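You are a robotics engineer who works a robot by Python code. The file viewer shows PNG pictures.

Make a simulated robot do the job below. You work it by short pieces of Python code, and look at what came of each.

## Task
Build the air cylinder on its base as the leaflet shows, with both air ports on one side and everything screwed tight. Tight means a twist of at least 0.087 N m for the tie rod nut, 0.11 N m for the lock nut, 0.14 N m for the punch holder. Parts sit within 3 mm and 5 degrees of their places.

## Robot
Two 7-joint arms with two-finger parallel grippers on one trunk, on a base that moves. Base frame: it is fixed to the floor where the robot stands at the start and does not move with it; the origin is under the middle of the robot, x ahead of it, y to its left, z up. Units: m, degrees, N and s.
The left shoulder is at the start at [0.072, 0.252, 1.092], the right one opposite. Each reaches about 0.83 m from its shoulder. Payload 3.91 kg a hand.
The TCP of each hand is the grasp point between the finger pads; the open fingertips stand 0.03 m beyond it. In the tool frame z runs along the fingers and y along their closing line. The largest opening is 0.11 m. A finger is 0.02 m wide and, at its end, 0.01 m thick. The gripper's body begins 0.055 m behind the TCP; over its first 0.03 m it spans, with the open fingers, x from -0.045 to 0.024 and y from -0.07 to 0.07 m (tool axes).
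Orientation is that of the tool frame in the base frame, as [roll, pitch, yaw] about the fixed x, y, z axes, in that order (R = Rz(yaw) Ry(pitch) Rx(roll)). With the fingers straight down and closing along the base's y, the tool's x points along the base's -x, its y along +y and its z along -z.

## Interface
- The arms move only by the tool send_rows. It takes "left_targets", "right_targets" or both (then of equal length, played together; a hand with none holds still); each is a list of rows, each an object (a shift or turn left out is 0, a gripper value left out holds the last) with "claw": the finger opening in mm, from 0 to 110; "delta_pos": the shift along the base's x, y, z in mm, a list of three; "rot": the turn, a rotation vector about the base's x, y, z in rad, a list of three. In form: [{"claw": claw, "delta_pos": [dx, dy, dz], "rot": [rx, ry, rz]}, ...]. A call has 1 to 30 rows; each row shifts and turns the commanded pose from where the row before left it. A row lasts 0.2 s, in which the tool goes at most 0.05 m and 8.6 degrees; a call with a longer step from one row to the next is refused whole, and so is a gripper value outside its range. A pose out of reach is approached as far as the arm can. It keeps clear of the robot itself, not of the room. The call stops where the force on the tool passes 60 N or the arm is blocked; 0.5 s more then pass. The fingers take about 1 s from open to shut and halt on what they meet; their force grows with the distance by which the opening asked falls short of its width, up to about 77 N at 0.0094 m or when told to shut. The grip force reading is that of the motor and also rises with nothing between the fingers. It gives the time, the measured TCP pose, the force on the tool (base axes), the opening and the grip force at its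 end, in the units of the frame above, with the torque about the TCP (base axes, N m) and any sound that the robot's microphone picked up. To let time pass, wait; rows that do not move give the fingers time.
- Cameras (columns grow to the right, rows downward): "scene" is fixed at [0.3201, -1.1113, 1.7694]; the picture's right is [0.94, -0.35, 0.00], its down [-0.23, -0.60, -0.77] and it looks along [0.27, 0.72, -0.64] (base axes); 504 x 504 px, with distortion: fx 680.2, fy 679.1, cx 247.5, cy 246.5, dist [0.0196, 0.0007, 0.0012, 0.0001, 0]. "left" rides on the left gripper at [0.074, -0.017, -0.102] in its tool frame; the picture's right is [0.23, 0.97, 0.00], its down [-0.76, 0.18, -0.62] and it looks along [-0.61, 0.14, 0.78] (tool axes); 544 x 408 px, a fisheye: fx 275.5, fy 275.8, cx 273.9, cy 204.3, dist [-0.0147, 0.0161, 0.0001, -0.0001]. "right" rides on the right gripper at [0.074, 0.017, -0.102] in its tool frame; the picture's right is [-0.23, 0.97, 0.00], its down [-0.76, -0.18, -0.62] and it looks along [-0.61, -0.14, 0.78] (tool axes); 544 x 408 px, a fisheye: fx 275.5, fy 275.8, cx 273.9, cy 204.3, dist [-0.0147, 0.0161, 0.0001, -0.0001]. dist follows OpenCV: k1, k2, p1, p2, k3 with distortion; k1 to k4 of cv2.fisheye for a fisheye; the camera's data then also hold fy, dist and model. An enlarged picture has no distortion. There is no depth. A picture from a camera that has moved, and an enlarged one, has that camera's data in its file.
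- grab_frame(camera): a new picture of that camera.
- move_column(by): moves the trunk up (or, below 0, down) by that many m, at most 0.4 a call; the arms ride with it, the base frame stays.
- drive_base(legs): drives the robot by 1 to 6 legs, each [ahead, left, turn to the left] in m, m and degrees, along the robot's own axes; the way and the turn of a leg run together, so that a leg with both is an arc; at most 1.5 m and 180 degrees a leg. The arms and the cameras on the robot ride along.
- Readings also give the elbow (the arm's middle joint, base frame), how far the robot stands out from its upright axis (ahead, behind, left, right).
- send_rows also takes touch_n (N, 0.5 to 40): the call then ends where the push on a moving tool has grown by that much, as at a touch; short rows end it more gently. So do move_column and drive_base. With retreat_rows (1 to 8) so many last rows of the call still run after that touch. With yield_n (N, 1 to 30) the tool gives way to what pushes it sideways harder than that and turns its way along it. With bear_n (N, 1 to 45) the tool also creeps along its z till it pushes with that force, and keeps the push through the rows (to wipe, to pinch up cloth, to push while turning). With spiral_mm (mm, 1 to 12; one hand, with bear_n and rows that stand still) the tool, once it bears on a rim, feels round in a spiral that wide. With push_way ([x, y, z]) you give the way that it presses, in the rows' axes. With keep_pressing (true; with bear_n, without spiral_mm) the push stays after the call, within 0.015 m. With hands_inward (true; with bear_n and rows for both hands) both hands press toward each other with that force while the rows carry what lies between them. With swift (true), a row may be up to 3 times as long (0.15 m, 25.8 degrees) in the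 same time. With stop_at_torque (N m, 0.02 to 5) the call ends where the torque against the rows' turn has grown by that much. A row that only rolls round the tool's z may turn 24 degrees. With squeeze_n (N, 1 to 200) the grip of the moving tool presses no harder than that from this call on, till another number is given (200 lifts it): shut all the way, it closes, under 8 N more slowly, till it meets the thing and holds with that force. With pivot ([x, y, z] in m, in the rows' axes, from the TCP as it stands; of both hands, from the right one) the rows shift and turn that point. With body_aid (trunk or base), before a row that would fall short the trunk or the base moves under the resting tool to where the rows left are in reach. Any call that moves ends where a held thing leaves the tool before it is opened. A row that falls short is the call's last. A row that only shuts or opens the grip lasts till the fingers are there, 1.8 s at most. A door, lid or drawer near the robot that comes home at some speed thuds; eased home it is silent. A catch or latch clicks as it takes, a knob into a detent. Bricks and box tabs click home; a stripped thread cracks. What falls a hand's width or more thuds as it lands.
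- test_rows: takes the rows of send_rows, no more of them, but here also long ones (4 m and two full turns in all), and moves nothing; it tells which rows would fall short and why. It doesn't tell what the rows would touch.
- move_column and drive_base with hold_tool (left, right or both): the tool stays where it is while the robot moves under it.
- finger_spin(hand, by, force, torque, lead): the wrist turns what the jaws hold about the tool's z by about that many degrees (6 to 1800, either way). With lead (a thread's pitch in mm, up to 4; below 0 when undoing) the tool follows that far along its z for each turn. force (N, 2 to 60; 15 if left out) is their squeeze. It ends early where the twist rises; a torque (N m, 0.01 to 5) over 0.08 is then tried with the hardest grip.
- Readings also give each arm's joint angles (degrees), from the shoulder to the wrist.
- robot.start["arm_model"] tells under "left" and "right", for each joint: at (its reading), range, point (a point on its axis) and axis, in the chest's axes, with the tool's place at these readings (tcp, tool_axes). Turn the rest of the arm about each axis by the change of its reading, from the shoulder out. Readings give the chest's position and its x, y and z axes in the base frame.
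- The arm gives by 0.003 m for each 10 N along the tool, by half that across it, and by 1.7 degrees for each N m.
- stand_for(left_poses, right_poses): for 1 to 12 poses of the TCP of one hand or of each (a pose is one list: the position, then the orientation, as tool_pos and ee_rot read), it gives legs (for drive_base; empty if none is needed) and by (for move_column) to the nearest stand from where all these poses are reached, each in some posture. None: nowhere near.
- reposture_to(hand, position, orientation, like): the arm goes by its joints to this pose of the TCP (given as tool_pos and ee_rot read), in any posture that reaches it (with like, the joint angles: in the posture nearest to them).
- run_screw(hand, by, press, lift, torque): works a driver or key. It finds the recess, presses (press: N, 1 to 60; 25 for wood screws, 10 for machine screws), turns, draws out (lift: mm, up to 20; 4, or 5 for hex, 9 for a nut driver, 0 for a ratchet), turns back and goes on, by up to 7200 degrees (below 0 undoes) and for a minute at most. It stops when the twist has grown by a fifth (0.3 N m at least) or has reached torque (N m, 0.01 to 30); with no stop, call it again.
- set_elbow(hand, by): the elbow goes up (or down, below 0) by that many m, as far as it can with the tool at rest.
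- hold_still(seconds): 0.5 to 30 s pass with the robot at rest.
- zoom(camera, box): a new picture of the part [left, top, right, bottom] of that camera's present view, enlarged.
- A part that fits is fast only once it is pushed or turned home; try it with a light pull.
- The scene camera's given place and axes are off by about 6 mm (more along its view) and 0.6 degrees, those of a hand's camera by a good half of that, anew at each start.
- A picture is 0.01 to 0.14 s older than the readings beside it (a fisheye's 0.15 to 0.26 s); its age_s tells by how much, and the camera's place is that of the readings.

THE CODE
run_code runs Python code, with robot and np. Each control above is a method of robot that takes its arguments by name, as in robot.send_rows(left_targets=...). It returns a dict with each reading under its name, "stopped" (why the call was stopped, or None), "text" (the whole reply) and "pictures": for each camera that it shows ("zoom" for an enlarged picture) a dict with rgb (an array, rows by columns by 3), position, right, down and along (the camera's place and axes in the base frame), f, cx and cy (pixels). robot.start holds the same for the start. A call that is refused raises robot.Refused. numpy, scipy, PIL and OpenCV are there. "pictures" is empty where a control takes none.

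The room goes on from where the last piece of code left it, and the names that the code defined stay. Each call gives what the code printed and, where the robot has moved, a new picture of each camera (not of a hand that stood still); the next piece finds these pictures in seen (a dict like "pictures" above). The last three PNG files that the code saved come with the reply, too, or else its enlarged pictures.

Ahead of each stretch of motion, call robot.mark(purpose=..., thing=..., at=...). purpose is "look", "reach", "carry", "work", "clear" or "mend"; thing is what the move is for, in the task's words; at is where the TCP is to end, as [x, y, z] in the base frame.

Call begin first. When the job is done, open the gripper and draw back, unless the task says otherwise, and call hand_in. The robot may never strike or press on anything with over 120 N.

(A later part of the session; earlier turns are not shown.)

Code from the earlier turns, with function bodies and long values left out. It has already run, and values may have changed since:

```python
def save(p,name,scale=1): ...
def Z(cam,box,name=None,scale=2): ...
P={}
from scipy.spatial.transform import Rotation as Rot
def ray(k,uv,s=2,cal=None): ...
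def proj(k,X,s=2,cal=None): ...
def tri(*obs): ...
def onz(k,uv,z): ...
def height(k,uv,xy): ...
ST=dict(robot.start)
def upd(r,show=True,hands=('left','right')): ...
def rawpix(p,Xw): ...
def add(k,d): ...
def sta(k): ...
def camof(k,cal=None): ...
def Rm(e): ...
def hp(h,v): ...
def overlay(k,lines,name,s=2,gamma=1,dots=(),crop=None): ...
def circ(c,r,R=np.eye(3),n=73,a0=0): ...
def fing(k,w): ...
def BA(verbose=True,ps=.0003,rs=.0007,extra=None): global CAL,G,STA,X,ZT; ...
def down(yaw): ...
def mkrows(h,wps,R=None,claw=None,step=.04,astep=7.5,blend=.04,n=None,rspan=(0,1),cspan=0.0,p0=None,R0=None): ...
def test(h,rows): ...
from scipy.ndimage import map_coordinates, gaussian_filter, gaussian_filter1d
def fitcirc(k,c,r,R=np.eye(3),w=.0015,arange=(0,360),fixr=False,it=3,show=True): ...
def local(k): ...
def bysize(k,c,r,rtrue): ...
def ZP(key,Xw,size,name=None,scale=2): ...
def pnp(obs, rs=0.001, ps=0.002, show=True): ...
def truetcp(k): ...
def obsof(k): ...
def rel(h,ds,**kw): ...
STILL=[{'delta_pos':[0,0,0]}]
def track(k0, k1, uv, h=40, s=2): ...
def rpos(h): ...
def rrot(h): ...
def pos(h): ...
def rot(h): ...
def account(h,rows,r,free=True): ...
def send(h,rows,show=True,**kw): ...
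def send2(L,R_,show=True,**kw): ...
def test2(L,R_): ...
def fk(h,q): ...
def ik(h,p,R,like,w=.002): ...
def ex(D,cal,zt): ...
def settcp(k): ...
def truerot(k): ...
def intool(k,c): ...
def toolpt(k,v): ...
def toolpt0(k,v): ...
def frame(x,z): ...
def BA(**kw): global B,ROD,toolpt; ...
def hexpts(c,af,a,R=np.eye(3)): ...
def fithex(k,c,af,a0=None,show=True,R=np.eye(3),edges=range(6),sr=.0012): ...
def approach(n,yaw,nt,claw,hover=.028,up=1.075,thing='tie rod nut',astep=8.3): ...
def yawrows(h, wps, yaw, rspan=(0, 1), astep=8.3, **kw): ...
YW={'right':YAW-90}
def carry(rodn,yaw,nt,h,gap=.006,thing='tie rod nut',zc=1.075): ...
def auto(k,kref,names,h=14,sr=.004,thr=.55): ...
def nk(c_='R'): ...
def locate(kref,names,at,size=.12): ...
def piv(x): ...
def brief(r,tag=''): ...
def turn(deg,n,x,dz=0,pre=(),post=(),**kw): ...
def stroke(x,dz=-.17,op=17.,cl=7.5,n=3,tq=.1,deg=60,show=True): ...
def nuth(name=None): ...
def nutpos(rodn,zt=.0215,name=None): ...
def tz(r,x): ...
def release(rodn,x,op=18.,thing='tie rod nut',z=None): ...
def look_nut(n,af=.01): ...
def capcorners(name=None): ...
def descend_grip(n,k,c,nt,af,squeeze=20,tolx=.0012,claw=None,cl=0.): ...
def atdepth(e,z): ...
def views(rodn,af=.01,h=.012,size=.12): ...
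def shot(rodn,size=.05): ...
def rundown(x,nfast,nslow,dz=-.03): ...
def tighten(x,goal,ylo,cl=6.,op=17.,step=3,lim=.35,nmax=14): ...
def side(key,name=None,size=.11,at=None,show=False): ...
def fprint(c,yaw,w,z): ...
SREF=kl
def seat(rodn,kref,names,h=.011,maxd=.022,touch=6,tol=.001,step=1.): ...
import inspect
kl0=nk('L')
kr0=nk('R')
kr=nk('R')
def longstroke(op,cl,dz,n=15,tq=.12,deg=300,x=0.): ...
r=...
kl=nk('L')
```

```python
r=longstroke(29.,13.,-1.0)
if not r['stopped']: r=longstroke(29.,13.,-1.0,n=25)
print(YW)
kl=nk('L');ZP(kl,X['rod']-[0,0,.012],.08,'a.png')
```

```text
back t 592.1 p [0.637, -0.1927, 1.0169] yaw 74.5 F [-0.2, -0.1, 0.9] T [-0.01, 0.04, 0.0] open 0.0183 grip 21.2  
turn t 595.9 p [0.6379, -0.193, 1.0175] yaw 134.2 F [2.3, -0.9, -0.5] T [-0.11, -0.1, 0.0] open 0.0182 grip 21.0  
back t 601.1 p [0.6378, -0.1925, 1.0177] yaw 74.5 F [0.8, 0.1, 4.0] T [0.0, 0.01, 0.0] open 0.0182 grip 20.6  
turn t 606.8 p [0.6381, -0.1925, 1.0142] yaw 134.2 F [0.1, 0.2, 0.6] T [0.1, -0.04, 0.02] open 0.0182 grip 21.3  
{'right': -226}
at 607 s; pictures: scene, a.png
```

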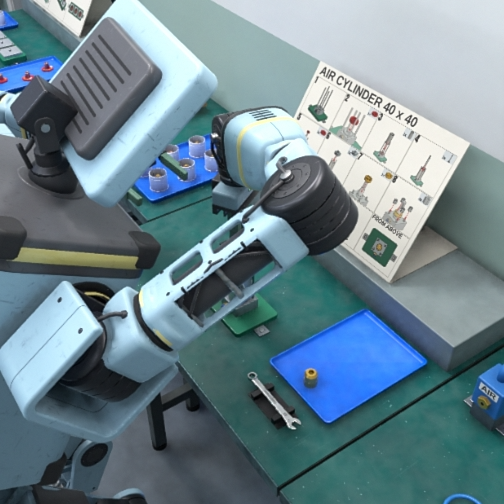

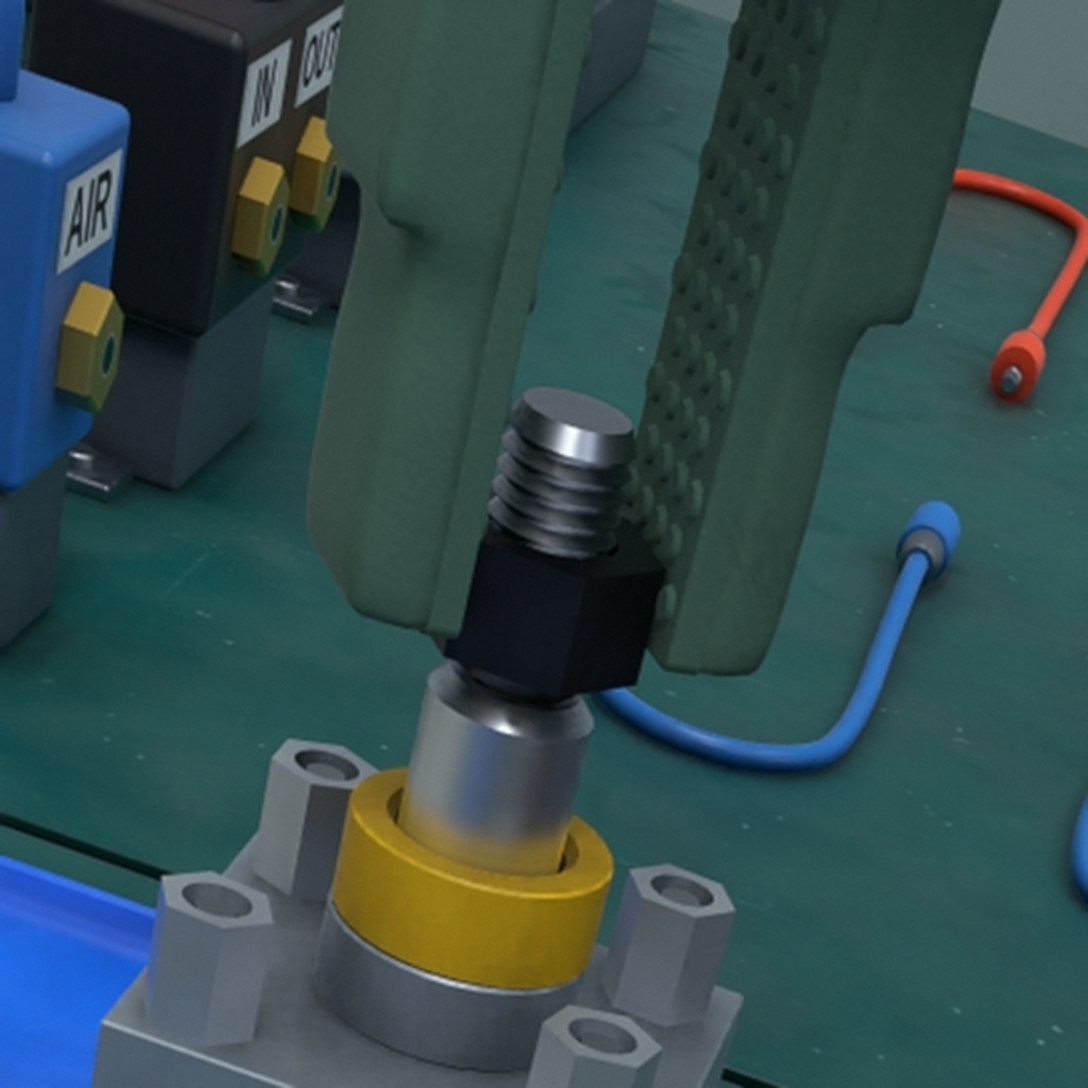

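```python
r=longstroke(29.,13.,-.7,n=28,tq=.11)
if not r['stopped']: r=longstroke(29.,13.,-.8,n=28,tq=.11)
print(YW)
kl=nk('L');ZP(kl,X['rod']-[0,0,.012],.08,'a.png')
```

```text
back t 611.7 p [0.6372, -0.1933, 1.0154] yaw 74.6 F [0.0, -0.5, -0.1] T [-0.01, 0.01, 0.03] open 0.0183 grip 20.5  
turn t 617.7 p [0.6374, -0.1944, 1.015] yaw 134.2 F [1.1, 1.3, 0.2] T [0.12, -0.04, 0.03] open 0.0182 grip 21.0  
back t 622.3 p [0.6375, -0.1932, 1.0147] yaw 74.6 F [0.2, -0.4, 0.0] T [-0.01, 0.01, -0.04] open 0.0183 grip 21.5  
turn t 628.7 p [0.638, -0.1933, 1.0149] yaw 134.7 F [-0.8, 0.3, -0.2] T [0.0, 0.02, 0.04] open 0.0182 grip 21.3  
{'right': -226}
at 629 s; pictures: scene, a.png
```

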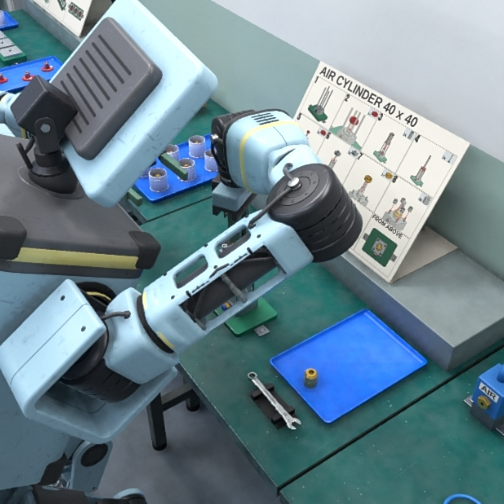

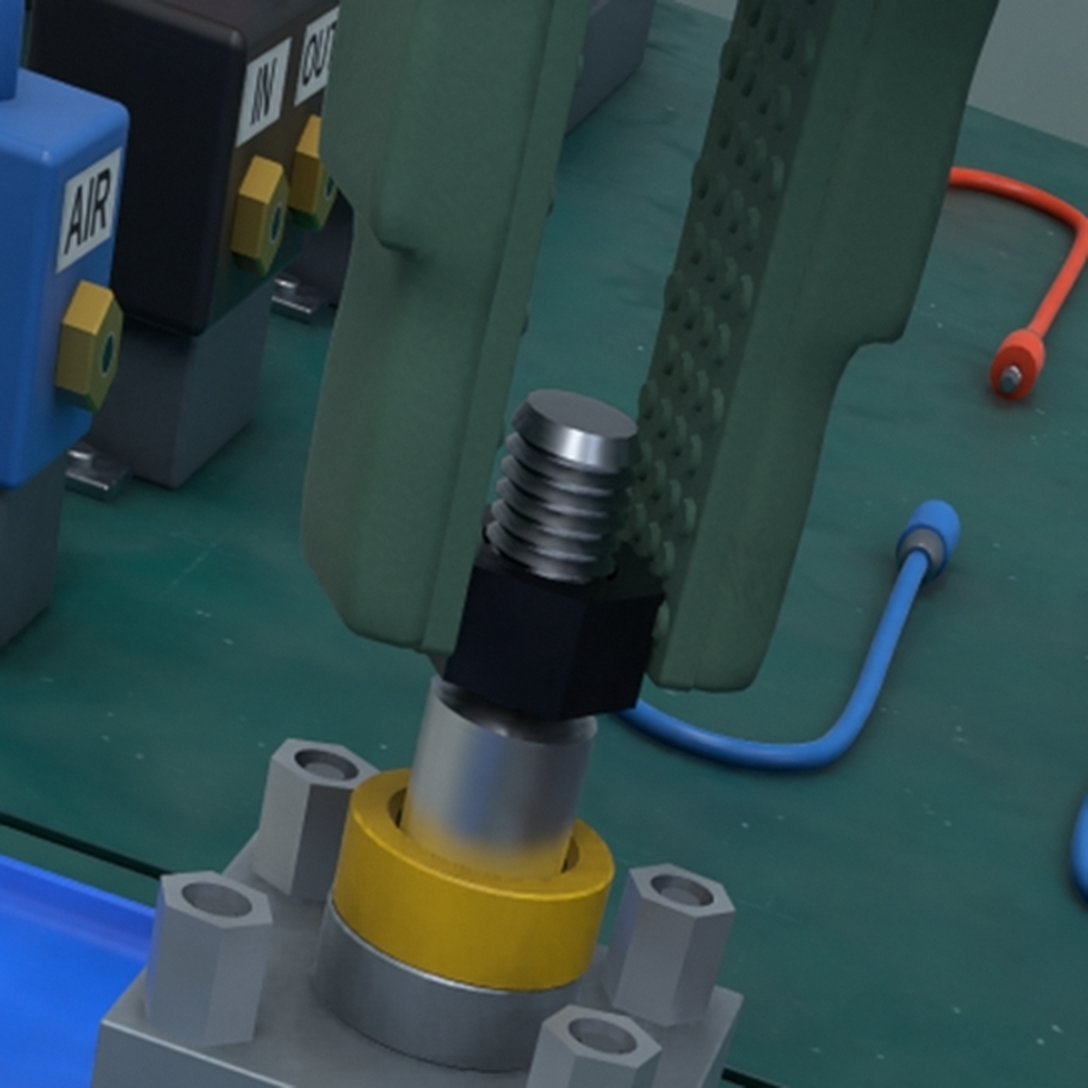

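```python
r=longstroke(29.,13.,-.9,n=30,tq=.11)
print(YW)
kl=nk('L');ZP(kl,X['rod']-[0,0,.012],.08,'a.png')
```

```text
back t 633.9 p [0.6377, -0.1932, 1.0152] yaw 74.7 F [0.4, 0.0, 2.8] T [-0.03, 0.0, 0.0] open 0.0182 grip 21.6  
turn t 640.4 p [0.6376, -0.1937, 1.0136] yaw 134.6 F [0.6, 1.0, 0.4] T [0.13, -0.08, -0.02] open 0.0182 grip 21.0  
{'right': -226}
at 640 s; pictures: scene, a.png
```

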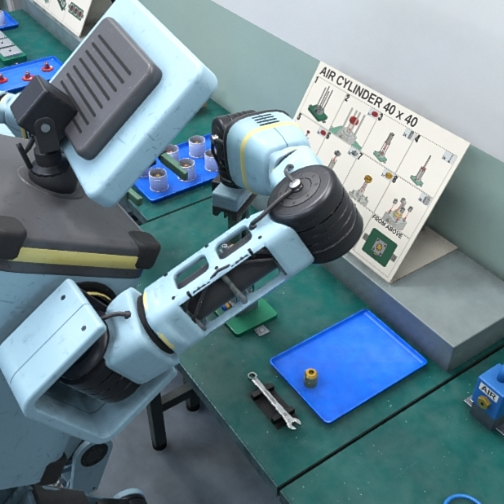

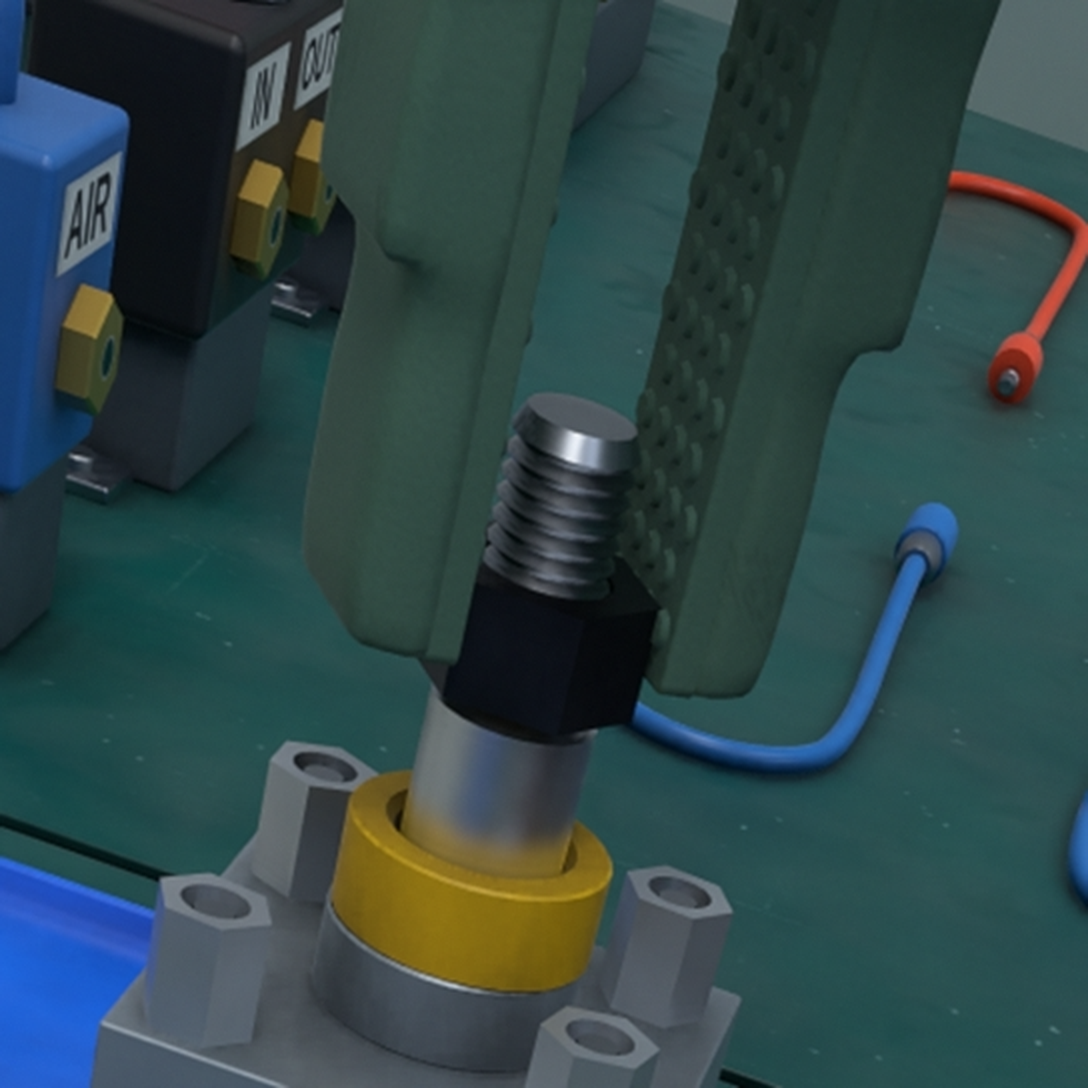

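```python
r=longstroke(29.,13.,-.9,n=30,tq=.11)
print(YW)
kl=nk('L');ZP(kl,X['rod']-[0,0,.012],.08,'a.png')
```

```text
back t 645.0 p [0.6373, -0.1932, 1.0139] yaw 74.9 F [-0.3, 0.0, 0.6] T [0.0, -0.02, 0.0] open 0.0183 grip 21.5  
turn t 652.6 p [0.6372, -0.1936, 1.0138] yaw 134.5 F [1.5, 3.5, 2.7] T [0.12, -0.02, 0.04] open 0.0182 grip 21.9  
{'right': -226}
at 653 s; pictures: scene, a.png
```

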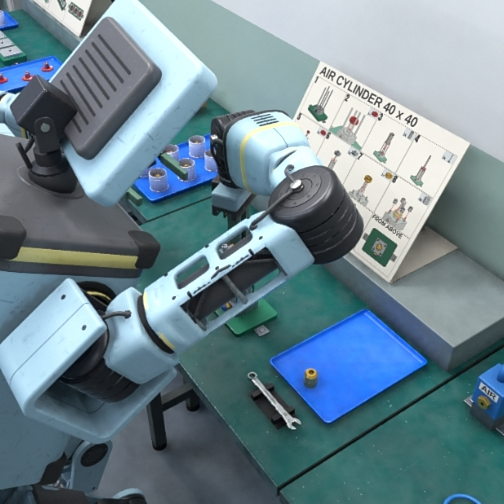

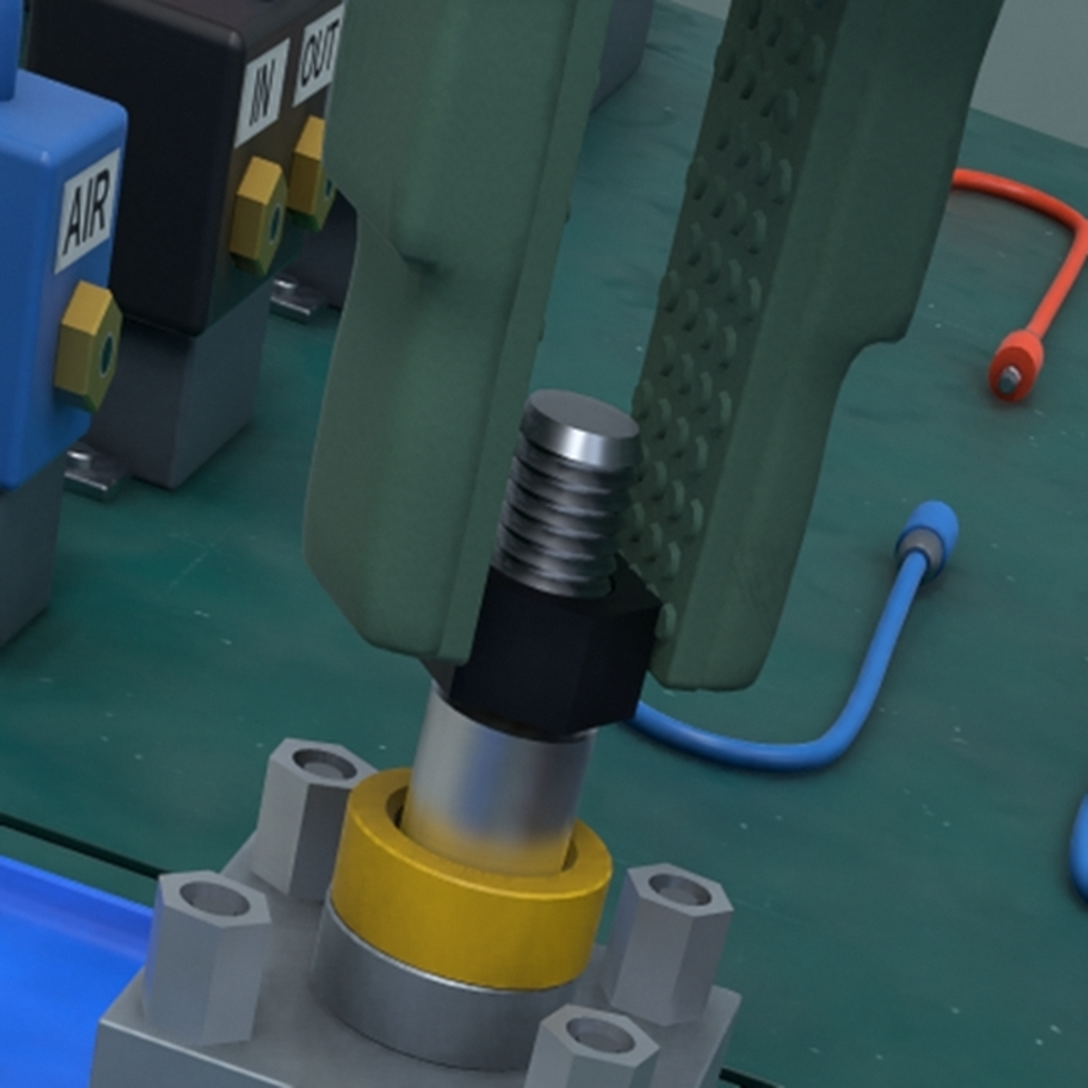

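```python
from PIL import Image
ks=[k for k in P if k[0]=='L'][-7:];print(ks)
ims=[np.array(Image.fromarray(P[k]['rgb']).resize((1088,1088),Image.LANCZOS))[370:900,390:690] for k in ks]
im=np.hstack(ims);im=(255*(im/255.)**.7).astype(np.uint8)
Image.fromarray(im).save('a.png')
r_=robot.zoom(camera='scene',box=[270,50,480,290]);Image.fromarray(r_['pictures']['zoom']['rgb']).resize((1000,1140),Image.LANCZOS).save('b.png')
r_=robot.zoom(camera='right',box=[0,100,120,260]);a=r_['pictures']['zoom']['rgb'];print(a.shape);Image.fromarray(a).resize((a.shape[1]*2,a.shape[0]*2),Image.LANCZOS).rotate(-90,expand=True).save('c.png')
```

```text
['L120a', 'L122a', 'L124a', 'L125a', 'L126a', 'L127a', 'L128a']
(544, 544, 3)
at 653 s; pictures: b.png, c.png
```

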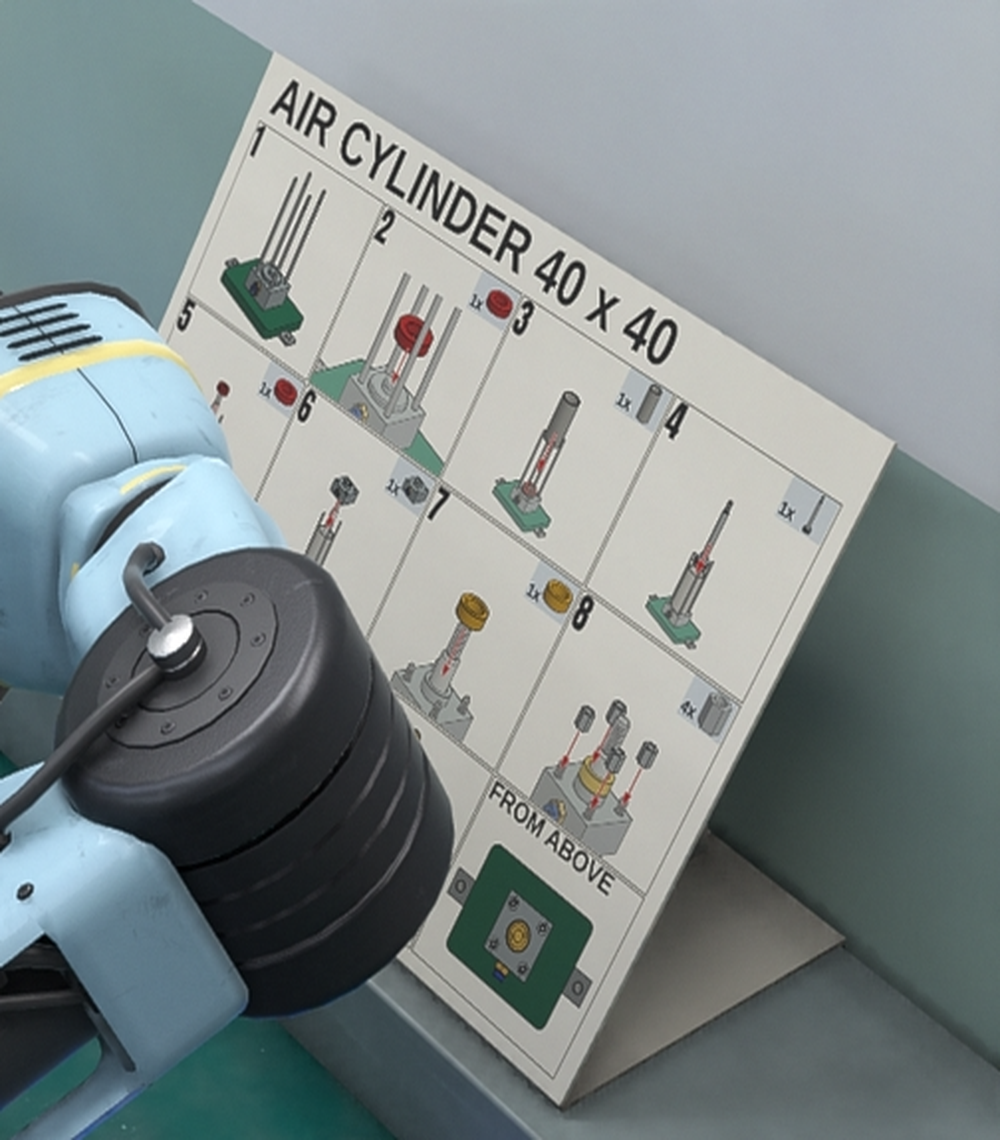

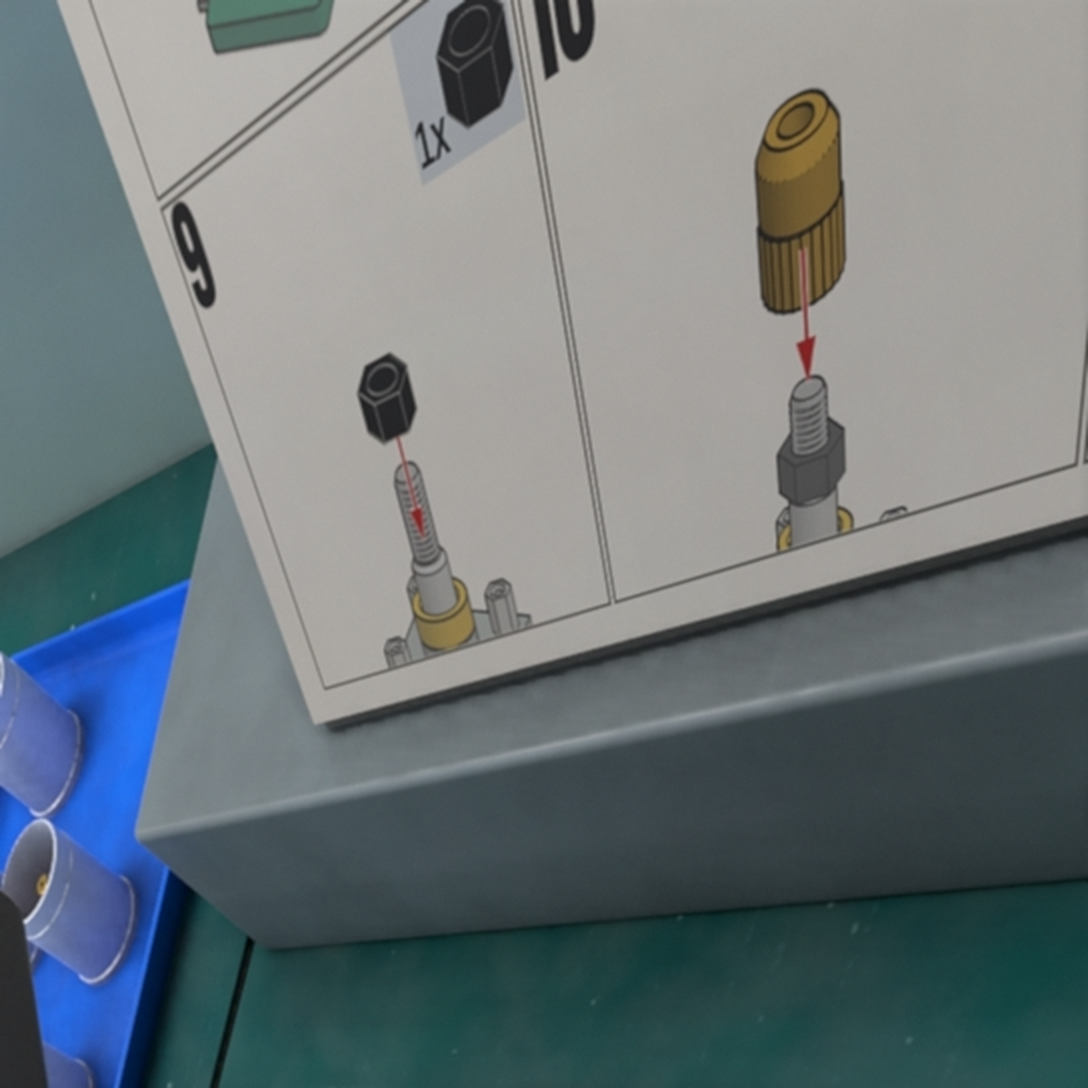

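```python
ks=[k for k in P if k[0]=='L'][-4:];print(ks)
ims=[np.array(Image.fromarray(P[k]['rgb']).resize((2176,2176),Image.LANCZOS))[740:1640,860:1360] for k in ks]
im=np.hstack(ims);im=(255*(im/255.)**.7).astype(np.uint8)
Image.fromarray(im).save('a.png')
kr2=nk('R');ZP(kr2,X['rod']-[0,0,.005],.04,'b.png')
```

```text
['L125a', 'L126a', 'L127a', 'L128a']
at 653 s; pictures: a.png, b.png
```

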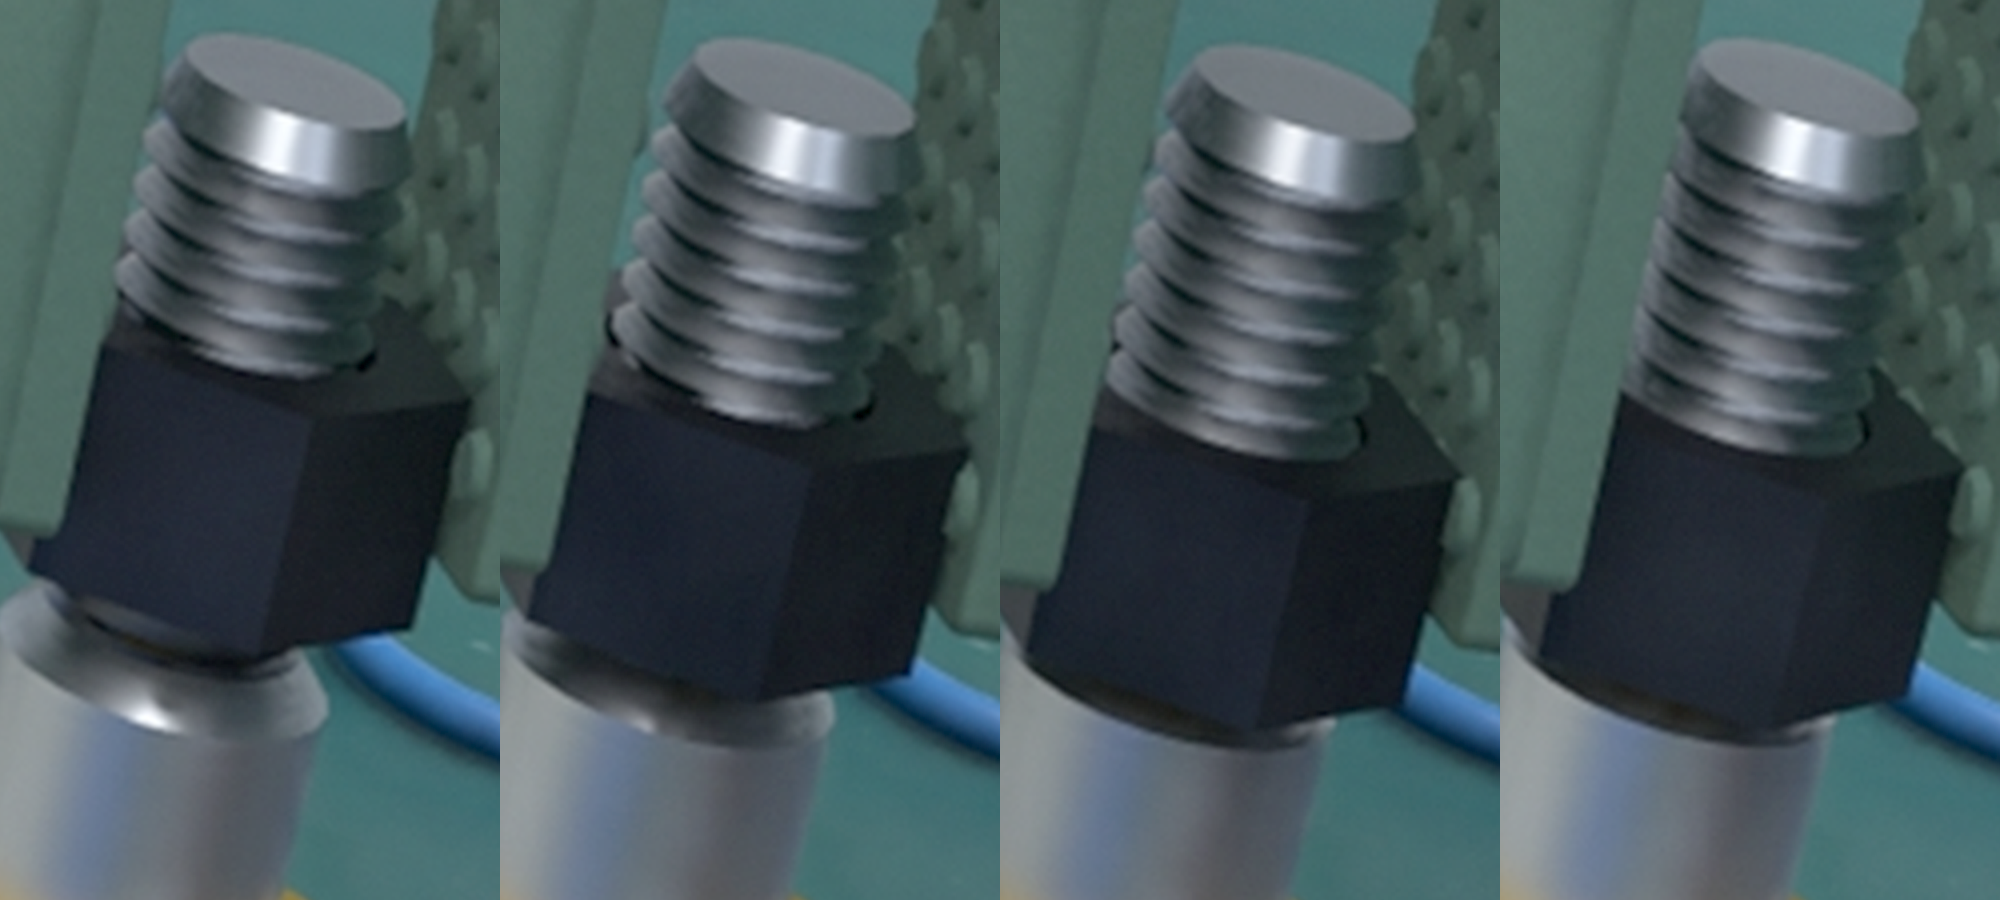

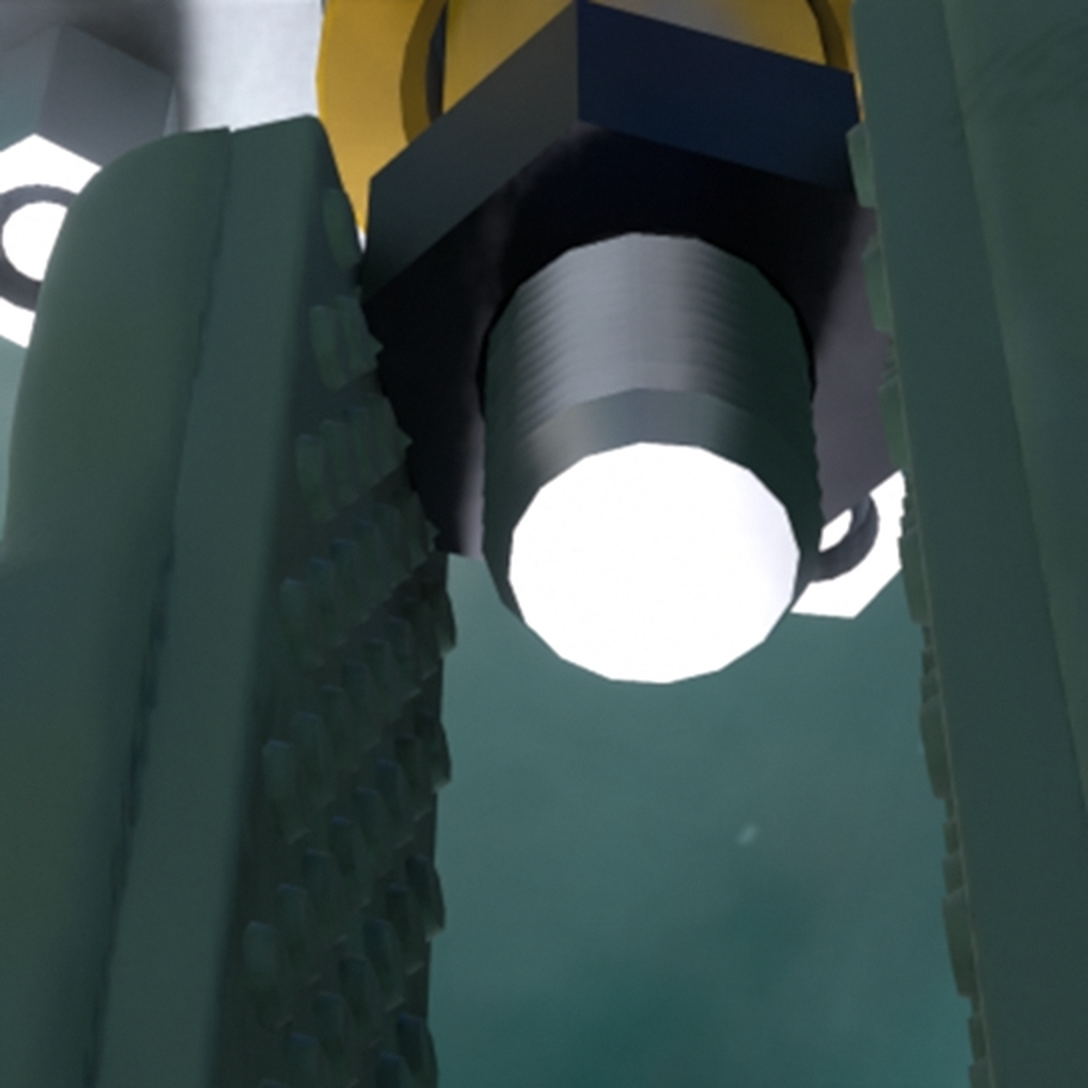

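```python
import cv2
from scipy import ndimage as ndi
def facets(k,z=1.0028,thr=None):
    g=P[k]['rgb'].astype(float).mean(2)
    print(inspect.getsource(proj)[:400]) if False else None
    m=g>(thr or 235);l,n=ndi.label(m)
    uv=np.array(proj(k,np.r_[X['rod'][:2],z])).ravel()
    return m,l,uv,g
```

```text
at 653 s; pictures: none, as the robot has not moved
```

```python
def phase(k,uv,z=1.0028):
    c=onz(k,uv,z);c,r=fitcirc(k,c,.0048,w=.0006)
    img=gaussian_filter(P[k]['rgb'].astype(float).mean(2),.6)
    a=np.radians(np.arange(0,360,1.));D=np.stack([np.cos(a),np.sin(a),0*a],1);t=np.linspace(-.0004,.0004,161)
    q=proj(k,c+(r+t)[None,:,None]*D[:,None,:],s=1);v=map_coordinates(img,[q[...,1],q[...,0]],order=3)
    g=np.abs(gaussian_filter1d(v,6,axis=1,order=1))**3;e=(g*t).sum(1)/g.sum(1)
    F=np.fft.rfft(e)/180;n=12+np.abs(F[12:30]).argmax()
    print(k,'n',n,'amp um',round(abs(F[n])*1e6,1),'vertex at',round((-np.degrees(np.angle(F[n]))/n)%(360/n),1))
phase(kr0,(574,644));phase(kr,(587,626));phase(kr2,(654,562))
```

```text
R121a c [ 0.6374 -0.1921  1.0028] dia mm 10.0 res 0.019 uv [573.5235 645.5893]
R121a n 16 amp um 37.1 vertex at 14.0
R123a c [ 0.6364 -0.1931  1.0028] dia mm 10.03 res 0.022 uv [586.9214 627.3803]
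R123a n 16 amp um 35.1 vertex at 8.6
R129a c [ 0.6361 -0.1939  1.0028] dia mm 10.06 res 0.025 uv [653.1907 565.4086]
R129a n 16 amp um 43.7 vertex at 14.7
at 653 s; pictures: none, as the robot has not moved
```

```python
Rl=rrot('left');print(rpos('left'),ST['left_ee_rot'],ST['left_joint angles']);print(Rl.as_matrix())
print({k:v for k,v in ST.items() if 'elbow' in k or 'chest' in k})
print(SREF, truetcp(SREF) if isinstance(SREF,str) else '')
print({k:X[k] for k in X})
g=robot.grab_frame(camera='left');Image.fromarray(g['pictures']['left']['rgb']).resize((1088,816),Image.LANCZOS).save('a.png')
```

```text
[0.5327 0.0215 0.998 ] [-178.1, -78.8, -65.5] [101.6, 88.0, -82.9, 135.1, -17.9, 29.7, -86.2]
[[ 0.0805 -0.896   0.4367]
 [-0.1767 -0.4441 -0.8784]
 [ 0.981  -0.0064 -0.1941]]
{'left_elbow': [0.1814, 0.3329, 1.0797], 'right_elbow': [0.6311, -0.4958, 1.2529], 'chest position': [0.2649, -0.2466, 1.1017], 'chest axes': [[0.8379, 0.2065, -0.5053], [-0.2395, 0.9709, -0.0003], [0.4905, 0.1213, 0.8629]]}
L112a [0.5325 0.0201 0.9989]
{'capboss': array([0.6182, 0.0979, 0.8369]), 'caph1': array([0.5936, 0.1087, 0.8294]), 'caph2': array([0.6074, 0.0733, 0.8293]), 'caph3': array([0.6428, 0.0872, 0.8294]), 'caph4': array([0.6289, 0.1226, 0.8294]), 'ringL': array([0.6969, 0.1276, 0.8091]), 'speck1': array([0.7097, 0.0835, 0.8013]), 'speck2': array([ 0.6047, -0.0405,  0.8014]), 'stand1': array([0.6628, 0.0152, 0.8052]), 'stand2': array([ 0.7697, -0.0491,  0.8058]), 'boss': array([ 0.6364, -0.1914,  0.8452]), 'bolt1': array([ 0.6548, -0.2661,  0.8078]), 'bolt2': array([ 0.6175, -0.1168,  0.8077]), 'punch': array([ 0.6895, -0.4151,  0.8357]), 'yellow': array([ 0.7455, -0.4722,  0.8142]), 'n1': array([ 0.6894, -0.3635,  0.8164]), 'n2': array([ 0.7501, -0.3719,  0.8164]), 'speck3': array([0.5846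, 0.0198, 0.8014]), 'wb1': array([ 0.5776, -0.3967,  0.8022]), 'speck5': array([ 0.5818, -0.4815,  0.8014]), 'speck6': array([ 0.5969, -0.3214,  0.8015]), 'speck7': array([ 0.6407, -0.3775,  0.8014]), 'speck8': array([ 0.5547, -0.2626,  0.8015]), 'speck9': array([ 0.7362, -0.1792,  0.8015]), 'speck10': array([ 0.6608, -0.2882,  0.8014]), 'rNR': array([ 0.6226, -0.2144,  0.961 ]), 'rNL': array([ 0.6133, -0.1775,  0.961 ]), 'rFR': array([ 0.6594, -0.2052,  0.9611]), 'ptop': array([ 0.7158, -0.0178,  0.962 ]), 'n3': array([ 0.8266, -0.3639,  0.8164]), 'n4': array([ 0.8589, -0.3741,  0.8164]), 'lock': array([ 0.8608, -0.4337,  0.8154]), 'ringR': array([ 0.8074, -0.2504,  0.8091]), 'rFL': array([ 0.6501, -0.1683,  0.961 ]), 'speck11': array([0.6972, 0.1639, 0.8014]), 'speck12': array([ 0.7449, -0.164 ,  0.8014]), 'rod': array([ 0.6363, -0.1925,  1.0028]), 'kFL': array([ 0.6555, -0.1597,  0.9508]), 'kNL': array([ 0.6036, -0.173 ,  0.9508]), 'kNR': array([ 0.6167, -0.2252,  0.9508]), 'kFR': array([ 0.6685, -0.2119,  0.9508]), 'hNL': array([ 0.6133, -0.1775,  0.9618]), 'hNR': array([ 0.6226, -0.2144,  0.9618]), 'hFL': array([ 0.6501, -0.1683,  0.9618]), 'hFR': array([ 0.6594, -0.2052,  0.9619])}
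at 653 s; pictures: a.png
```

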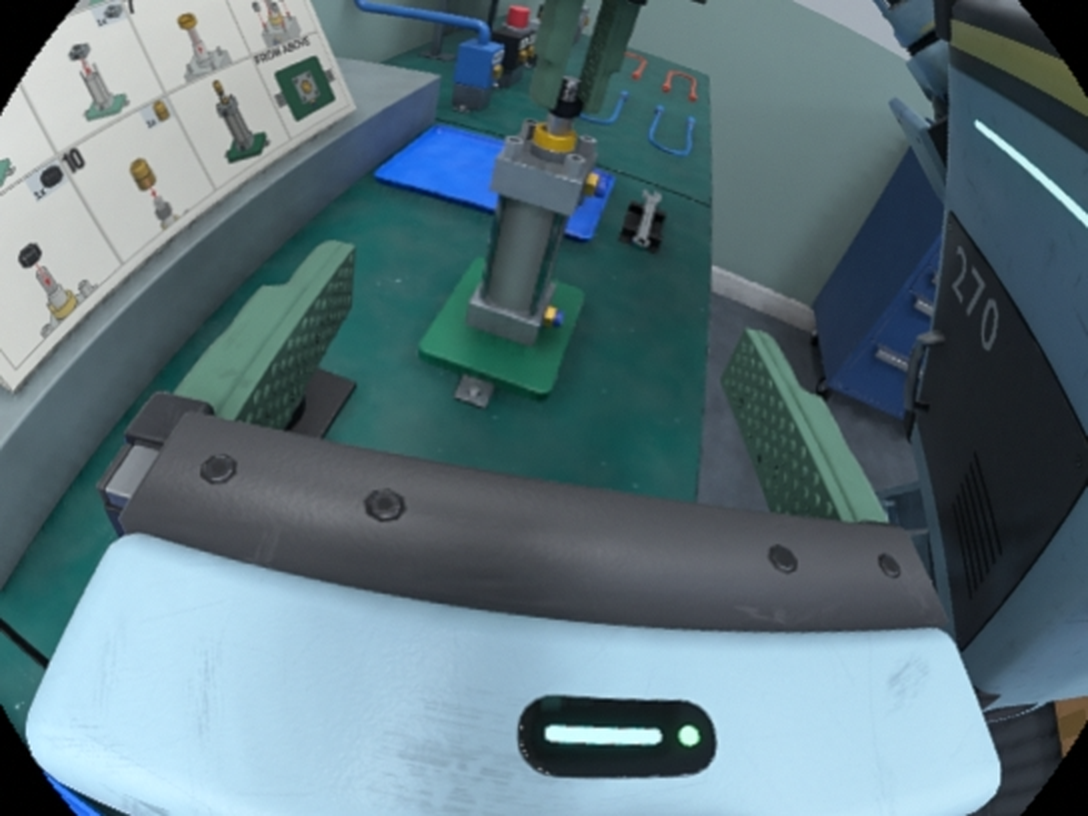

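```python
r_=robot.zoom(camera='left',box=[90,30,150,90]);a=r_['pictures']['zoom']['rgb'];Image.fromarray(a).resize((1088,1088),Image.LANCZOS).save('c.png')
dL=np.r_[(X['rod']-pos('left'))[:2],0];dL/=np.linalg.norm(dL);print(dL)
RLg=Rot.from_matrix(np.stack([[0,0,1],np.cross(dL,[0,0,1]),dL],1))
gL=np.r_[0.6363,-0.1920,0.986]-.012*dL
rows=mkrows('left',[gL-.05*dL,gL],RLg,claw=36,step=.035)
print(len(rows),gL);test('left',rows)
```

```text
[ 0.4351 -0.9004  0.    ]
9 [ 0.6311 -0.1812  0.986 ]
test: every row is in reach
at 653 s; pictures: scene, c.png
```

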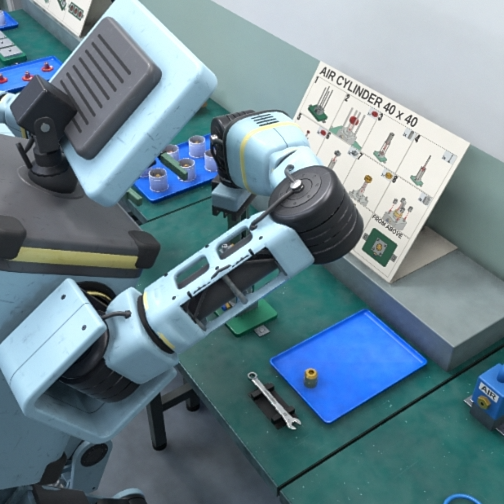

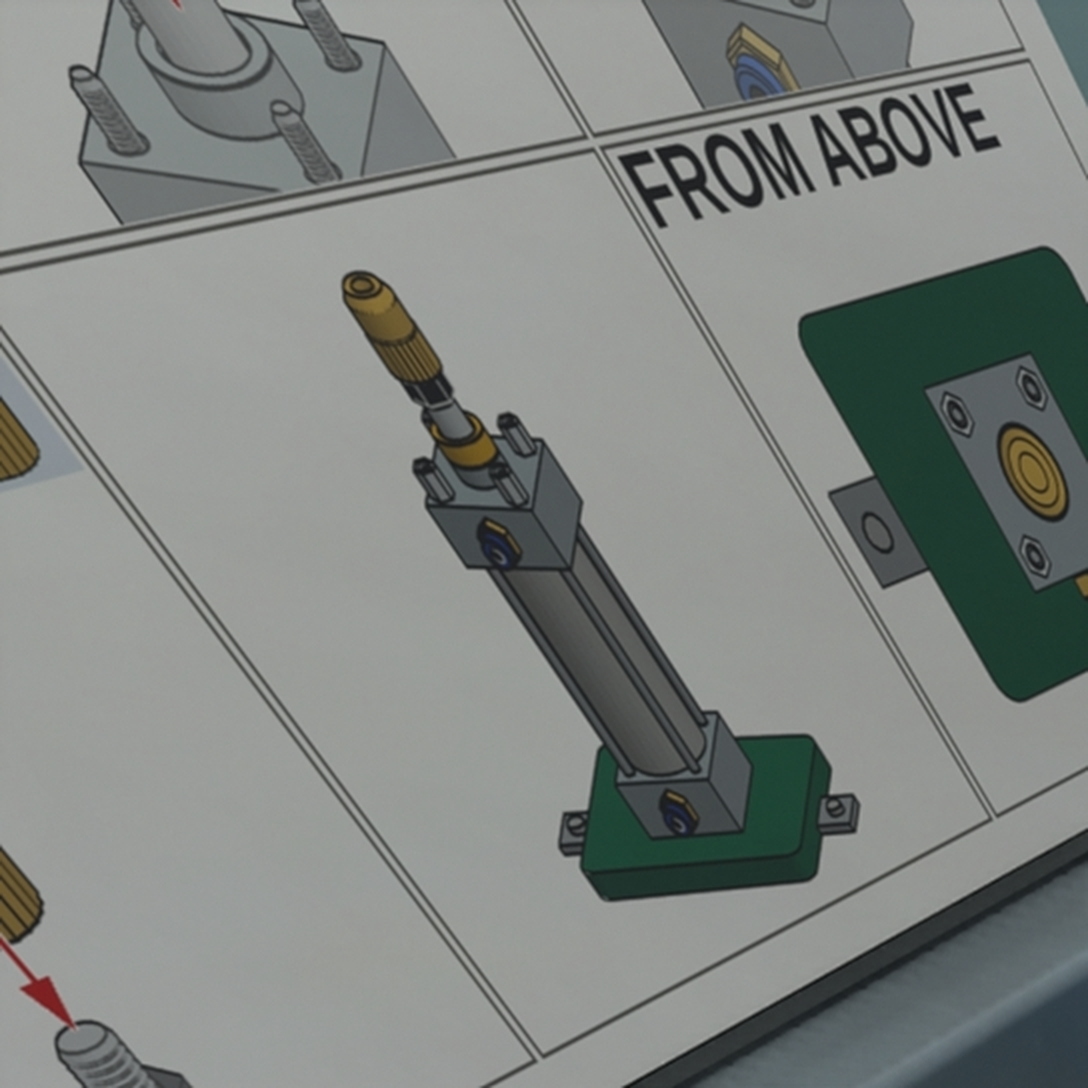

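```python
r=turn(120,6,0.,pre=[{'claw':29.}],post=[{'delta_pos':[0,.4,-1.]},{'claw':8.}],squeeze_n=60);brief(r,'back')
r=turn(-24,8,0.,pre=STILL*3,post=STILL*3,bear_n=28,stop_at_torque=.22);brief(r,'press+turn');print(YW);print(r['text'])
kl=nk('L');ZP(kl,X['rod']-[0,0,.012],.08,'a.png')
```

```text
back t 656.1 p [0.6363, -0.1922, 1.011] yaw -105.1 F [-0.8, -0.7, -0.2] T [0.0, -0.03, 0.0] open 0.0179 grip 53.3  
press+turn t 660.9 p [0.6357, -0.1928, 1.0096] yaw -129.4 F [-0.78, -1.05, 27.15] T [0.0, -0.06, 0.05] open 0.0177 grip 53.6  
{'right': -130}
time: 660.9
left_tool_pos: [0.532, 0.0223, 0.9991]
left_ee_rot: [-177.8, -78.8, -65.8]
left_contact_force: [-0.2, -0.7, 0.0]
left_mean force: [0.13, 0.06, -0.04]
left_ft_torque: [-0.01, 0.0, 0.01]
left_opening: 0.1099
left_grip_force: 0.0
left_joint angles: [101.5, 88.0, -83.0, 135.1, -17.9, 29.6, -86.4]
left_elbow: [0.1823, 0.3322, 1.0822]
right_tool_pos: [0.6357, -0.1928, 1.0096]
right_ee_rot: [179.9, -0.6, 50.6]
right_contact_force: [0.3, 0.4, 28.5]
right_mean force: [-0.78, -1.05, 27.15]
right_ft_torque: [0.0, -0.06, 0.05]
right_opening: 0.0177
right_grip_force: 53.6
right_joint angles: [140.2, 20.5, -93.7, 107.0, -71.7, 87.5, 48.8]
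right_elbow: [0.6537, -0.5027, 1.2005]
right joints allow a turn about the tool's z of: [140.0, -220.0]
trunk travel left (down, up): [-0.356, 0.158]
robot x, y, heading: [0.2141, -0.2586, 13.9]
stands out: [0.522, 0.306, 0.652, 0.397]
chest position: [0.2646, -0.2476, 1.1035]
chest axes: [[0.839, 0.2069, -0.5032], [-0.2395, 0.9709, -0.0001], [0.4886, 0.1206, 0.8642]]
at 661 s; pictures: scene, right, a.png
```

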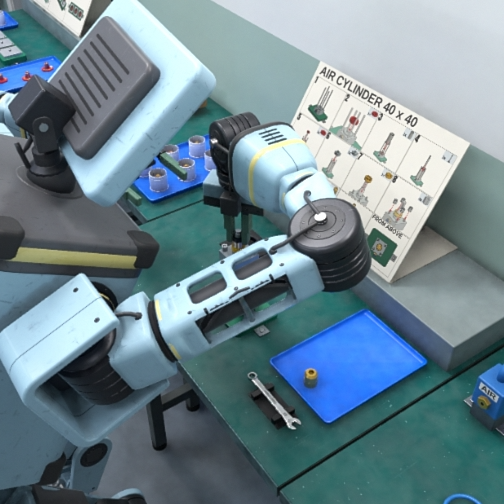

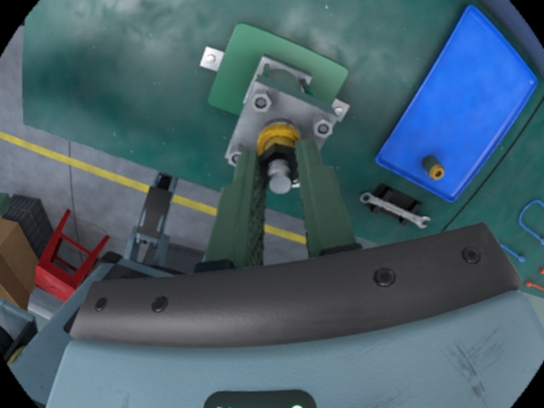

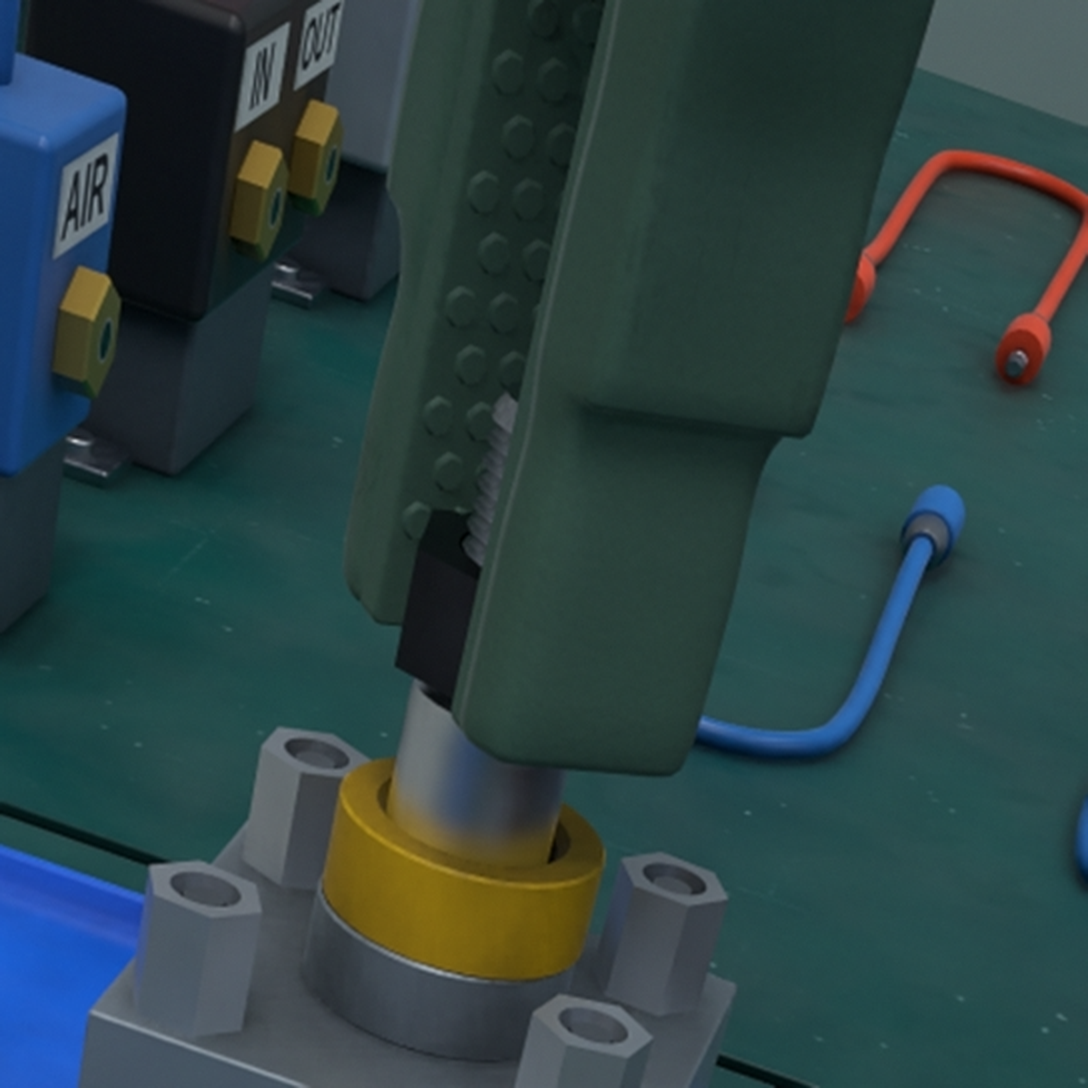

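```python
robot.mark(purpose='work',thing='piston rod',at=[0.636,-0.1925,1.038])
r=send('right',[{'delta_pos':[0,0,4]}]*2+STILL,show=False);brief(r,'eased')
dz=(1.0375-rpos('right')[2])*1000
if r['right_contact_force'][2]>-12:
    r=send('right',[{'delta_pos':[0,0,dz/6]}]*6+STILL*2,show=False,touch_n=15);brief(r,'lifted')
kl=nk('L');ZP(kl,X['rod']-[0,0,.005],.10,'a.png')
```

```text
!! off estimate [ 0.636  -0.1927  1.0288] [ 0.6357 -0.1927  1.0097]
eased t 661.5 p [0.6357, -0.1927, 1.0097] yaw -129.5 F [0.7, 0.7, 8.0] T [0.11, -0.1, 0.0] open 0.0179 grip 53.2  
  !! off estimate [ 0.6357 -0.1927  1.0375] [ 0.6365 -0.1915  1.0308]
lifted t 663.3 p [0.6365, -0.1915, 1.0308] yaw -129.3 F [-0.99, 1.81, -3.71] T [0.21, -0.05, 0.02] open 0.0179 grip 52.5
at 663 s; pictures: scene, right, a.png
```

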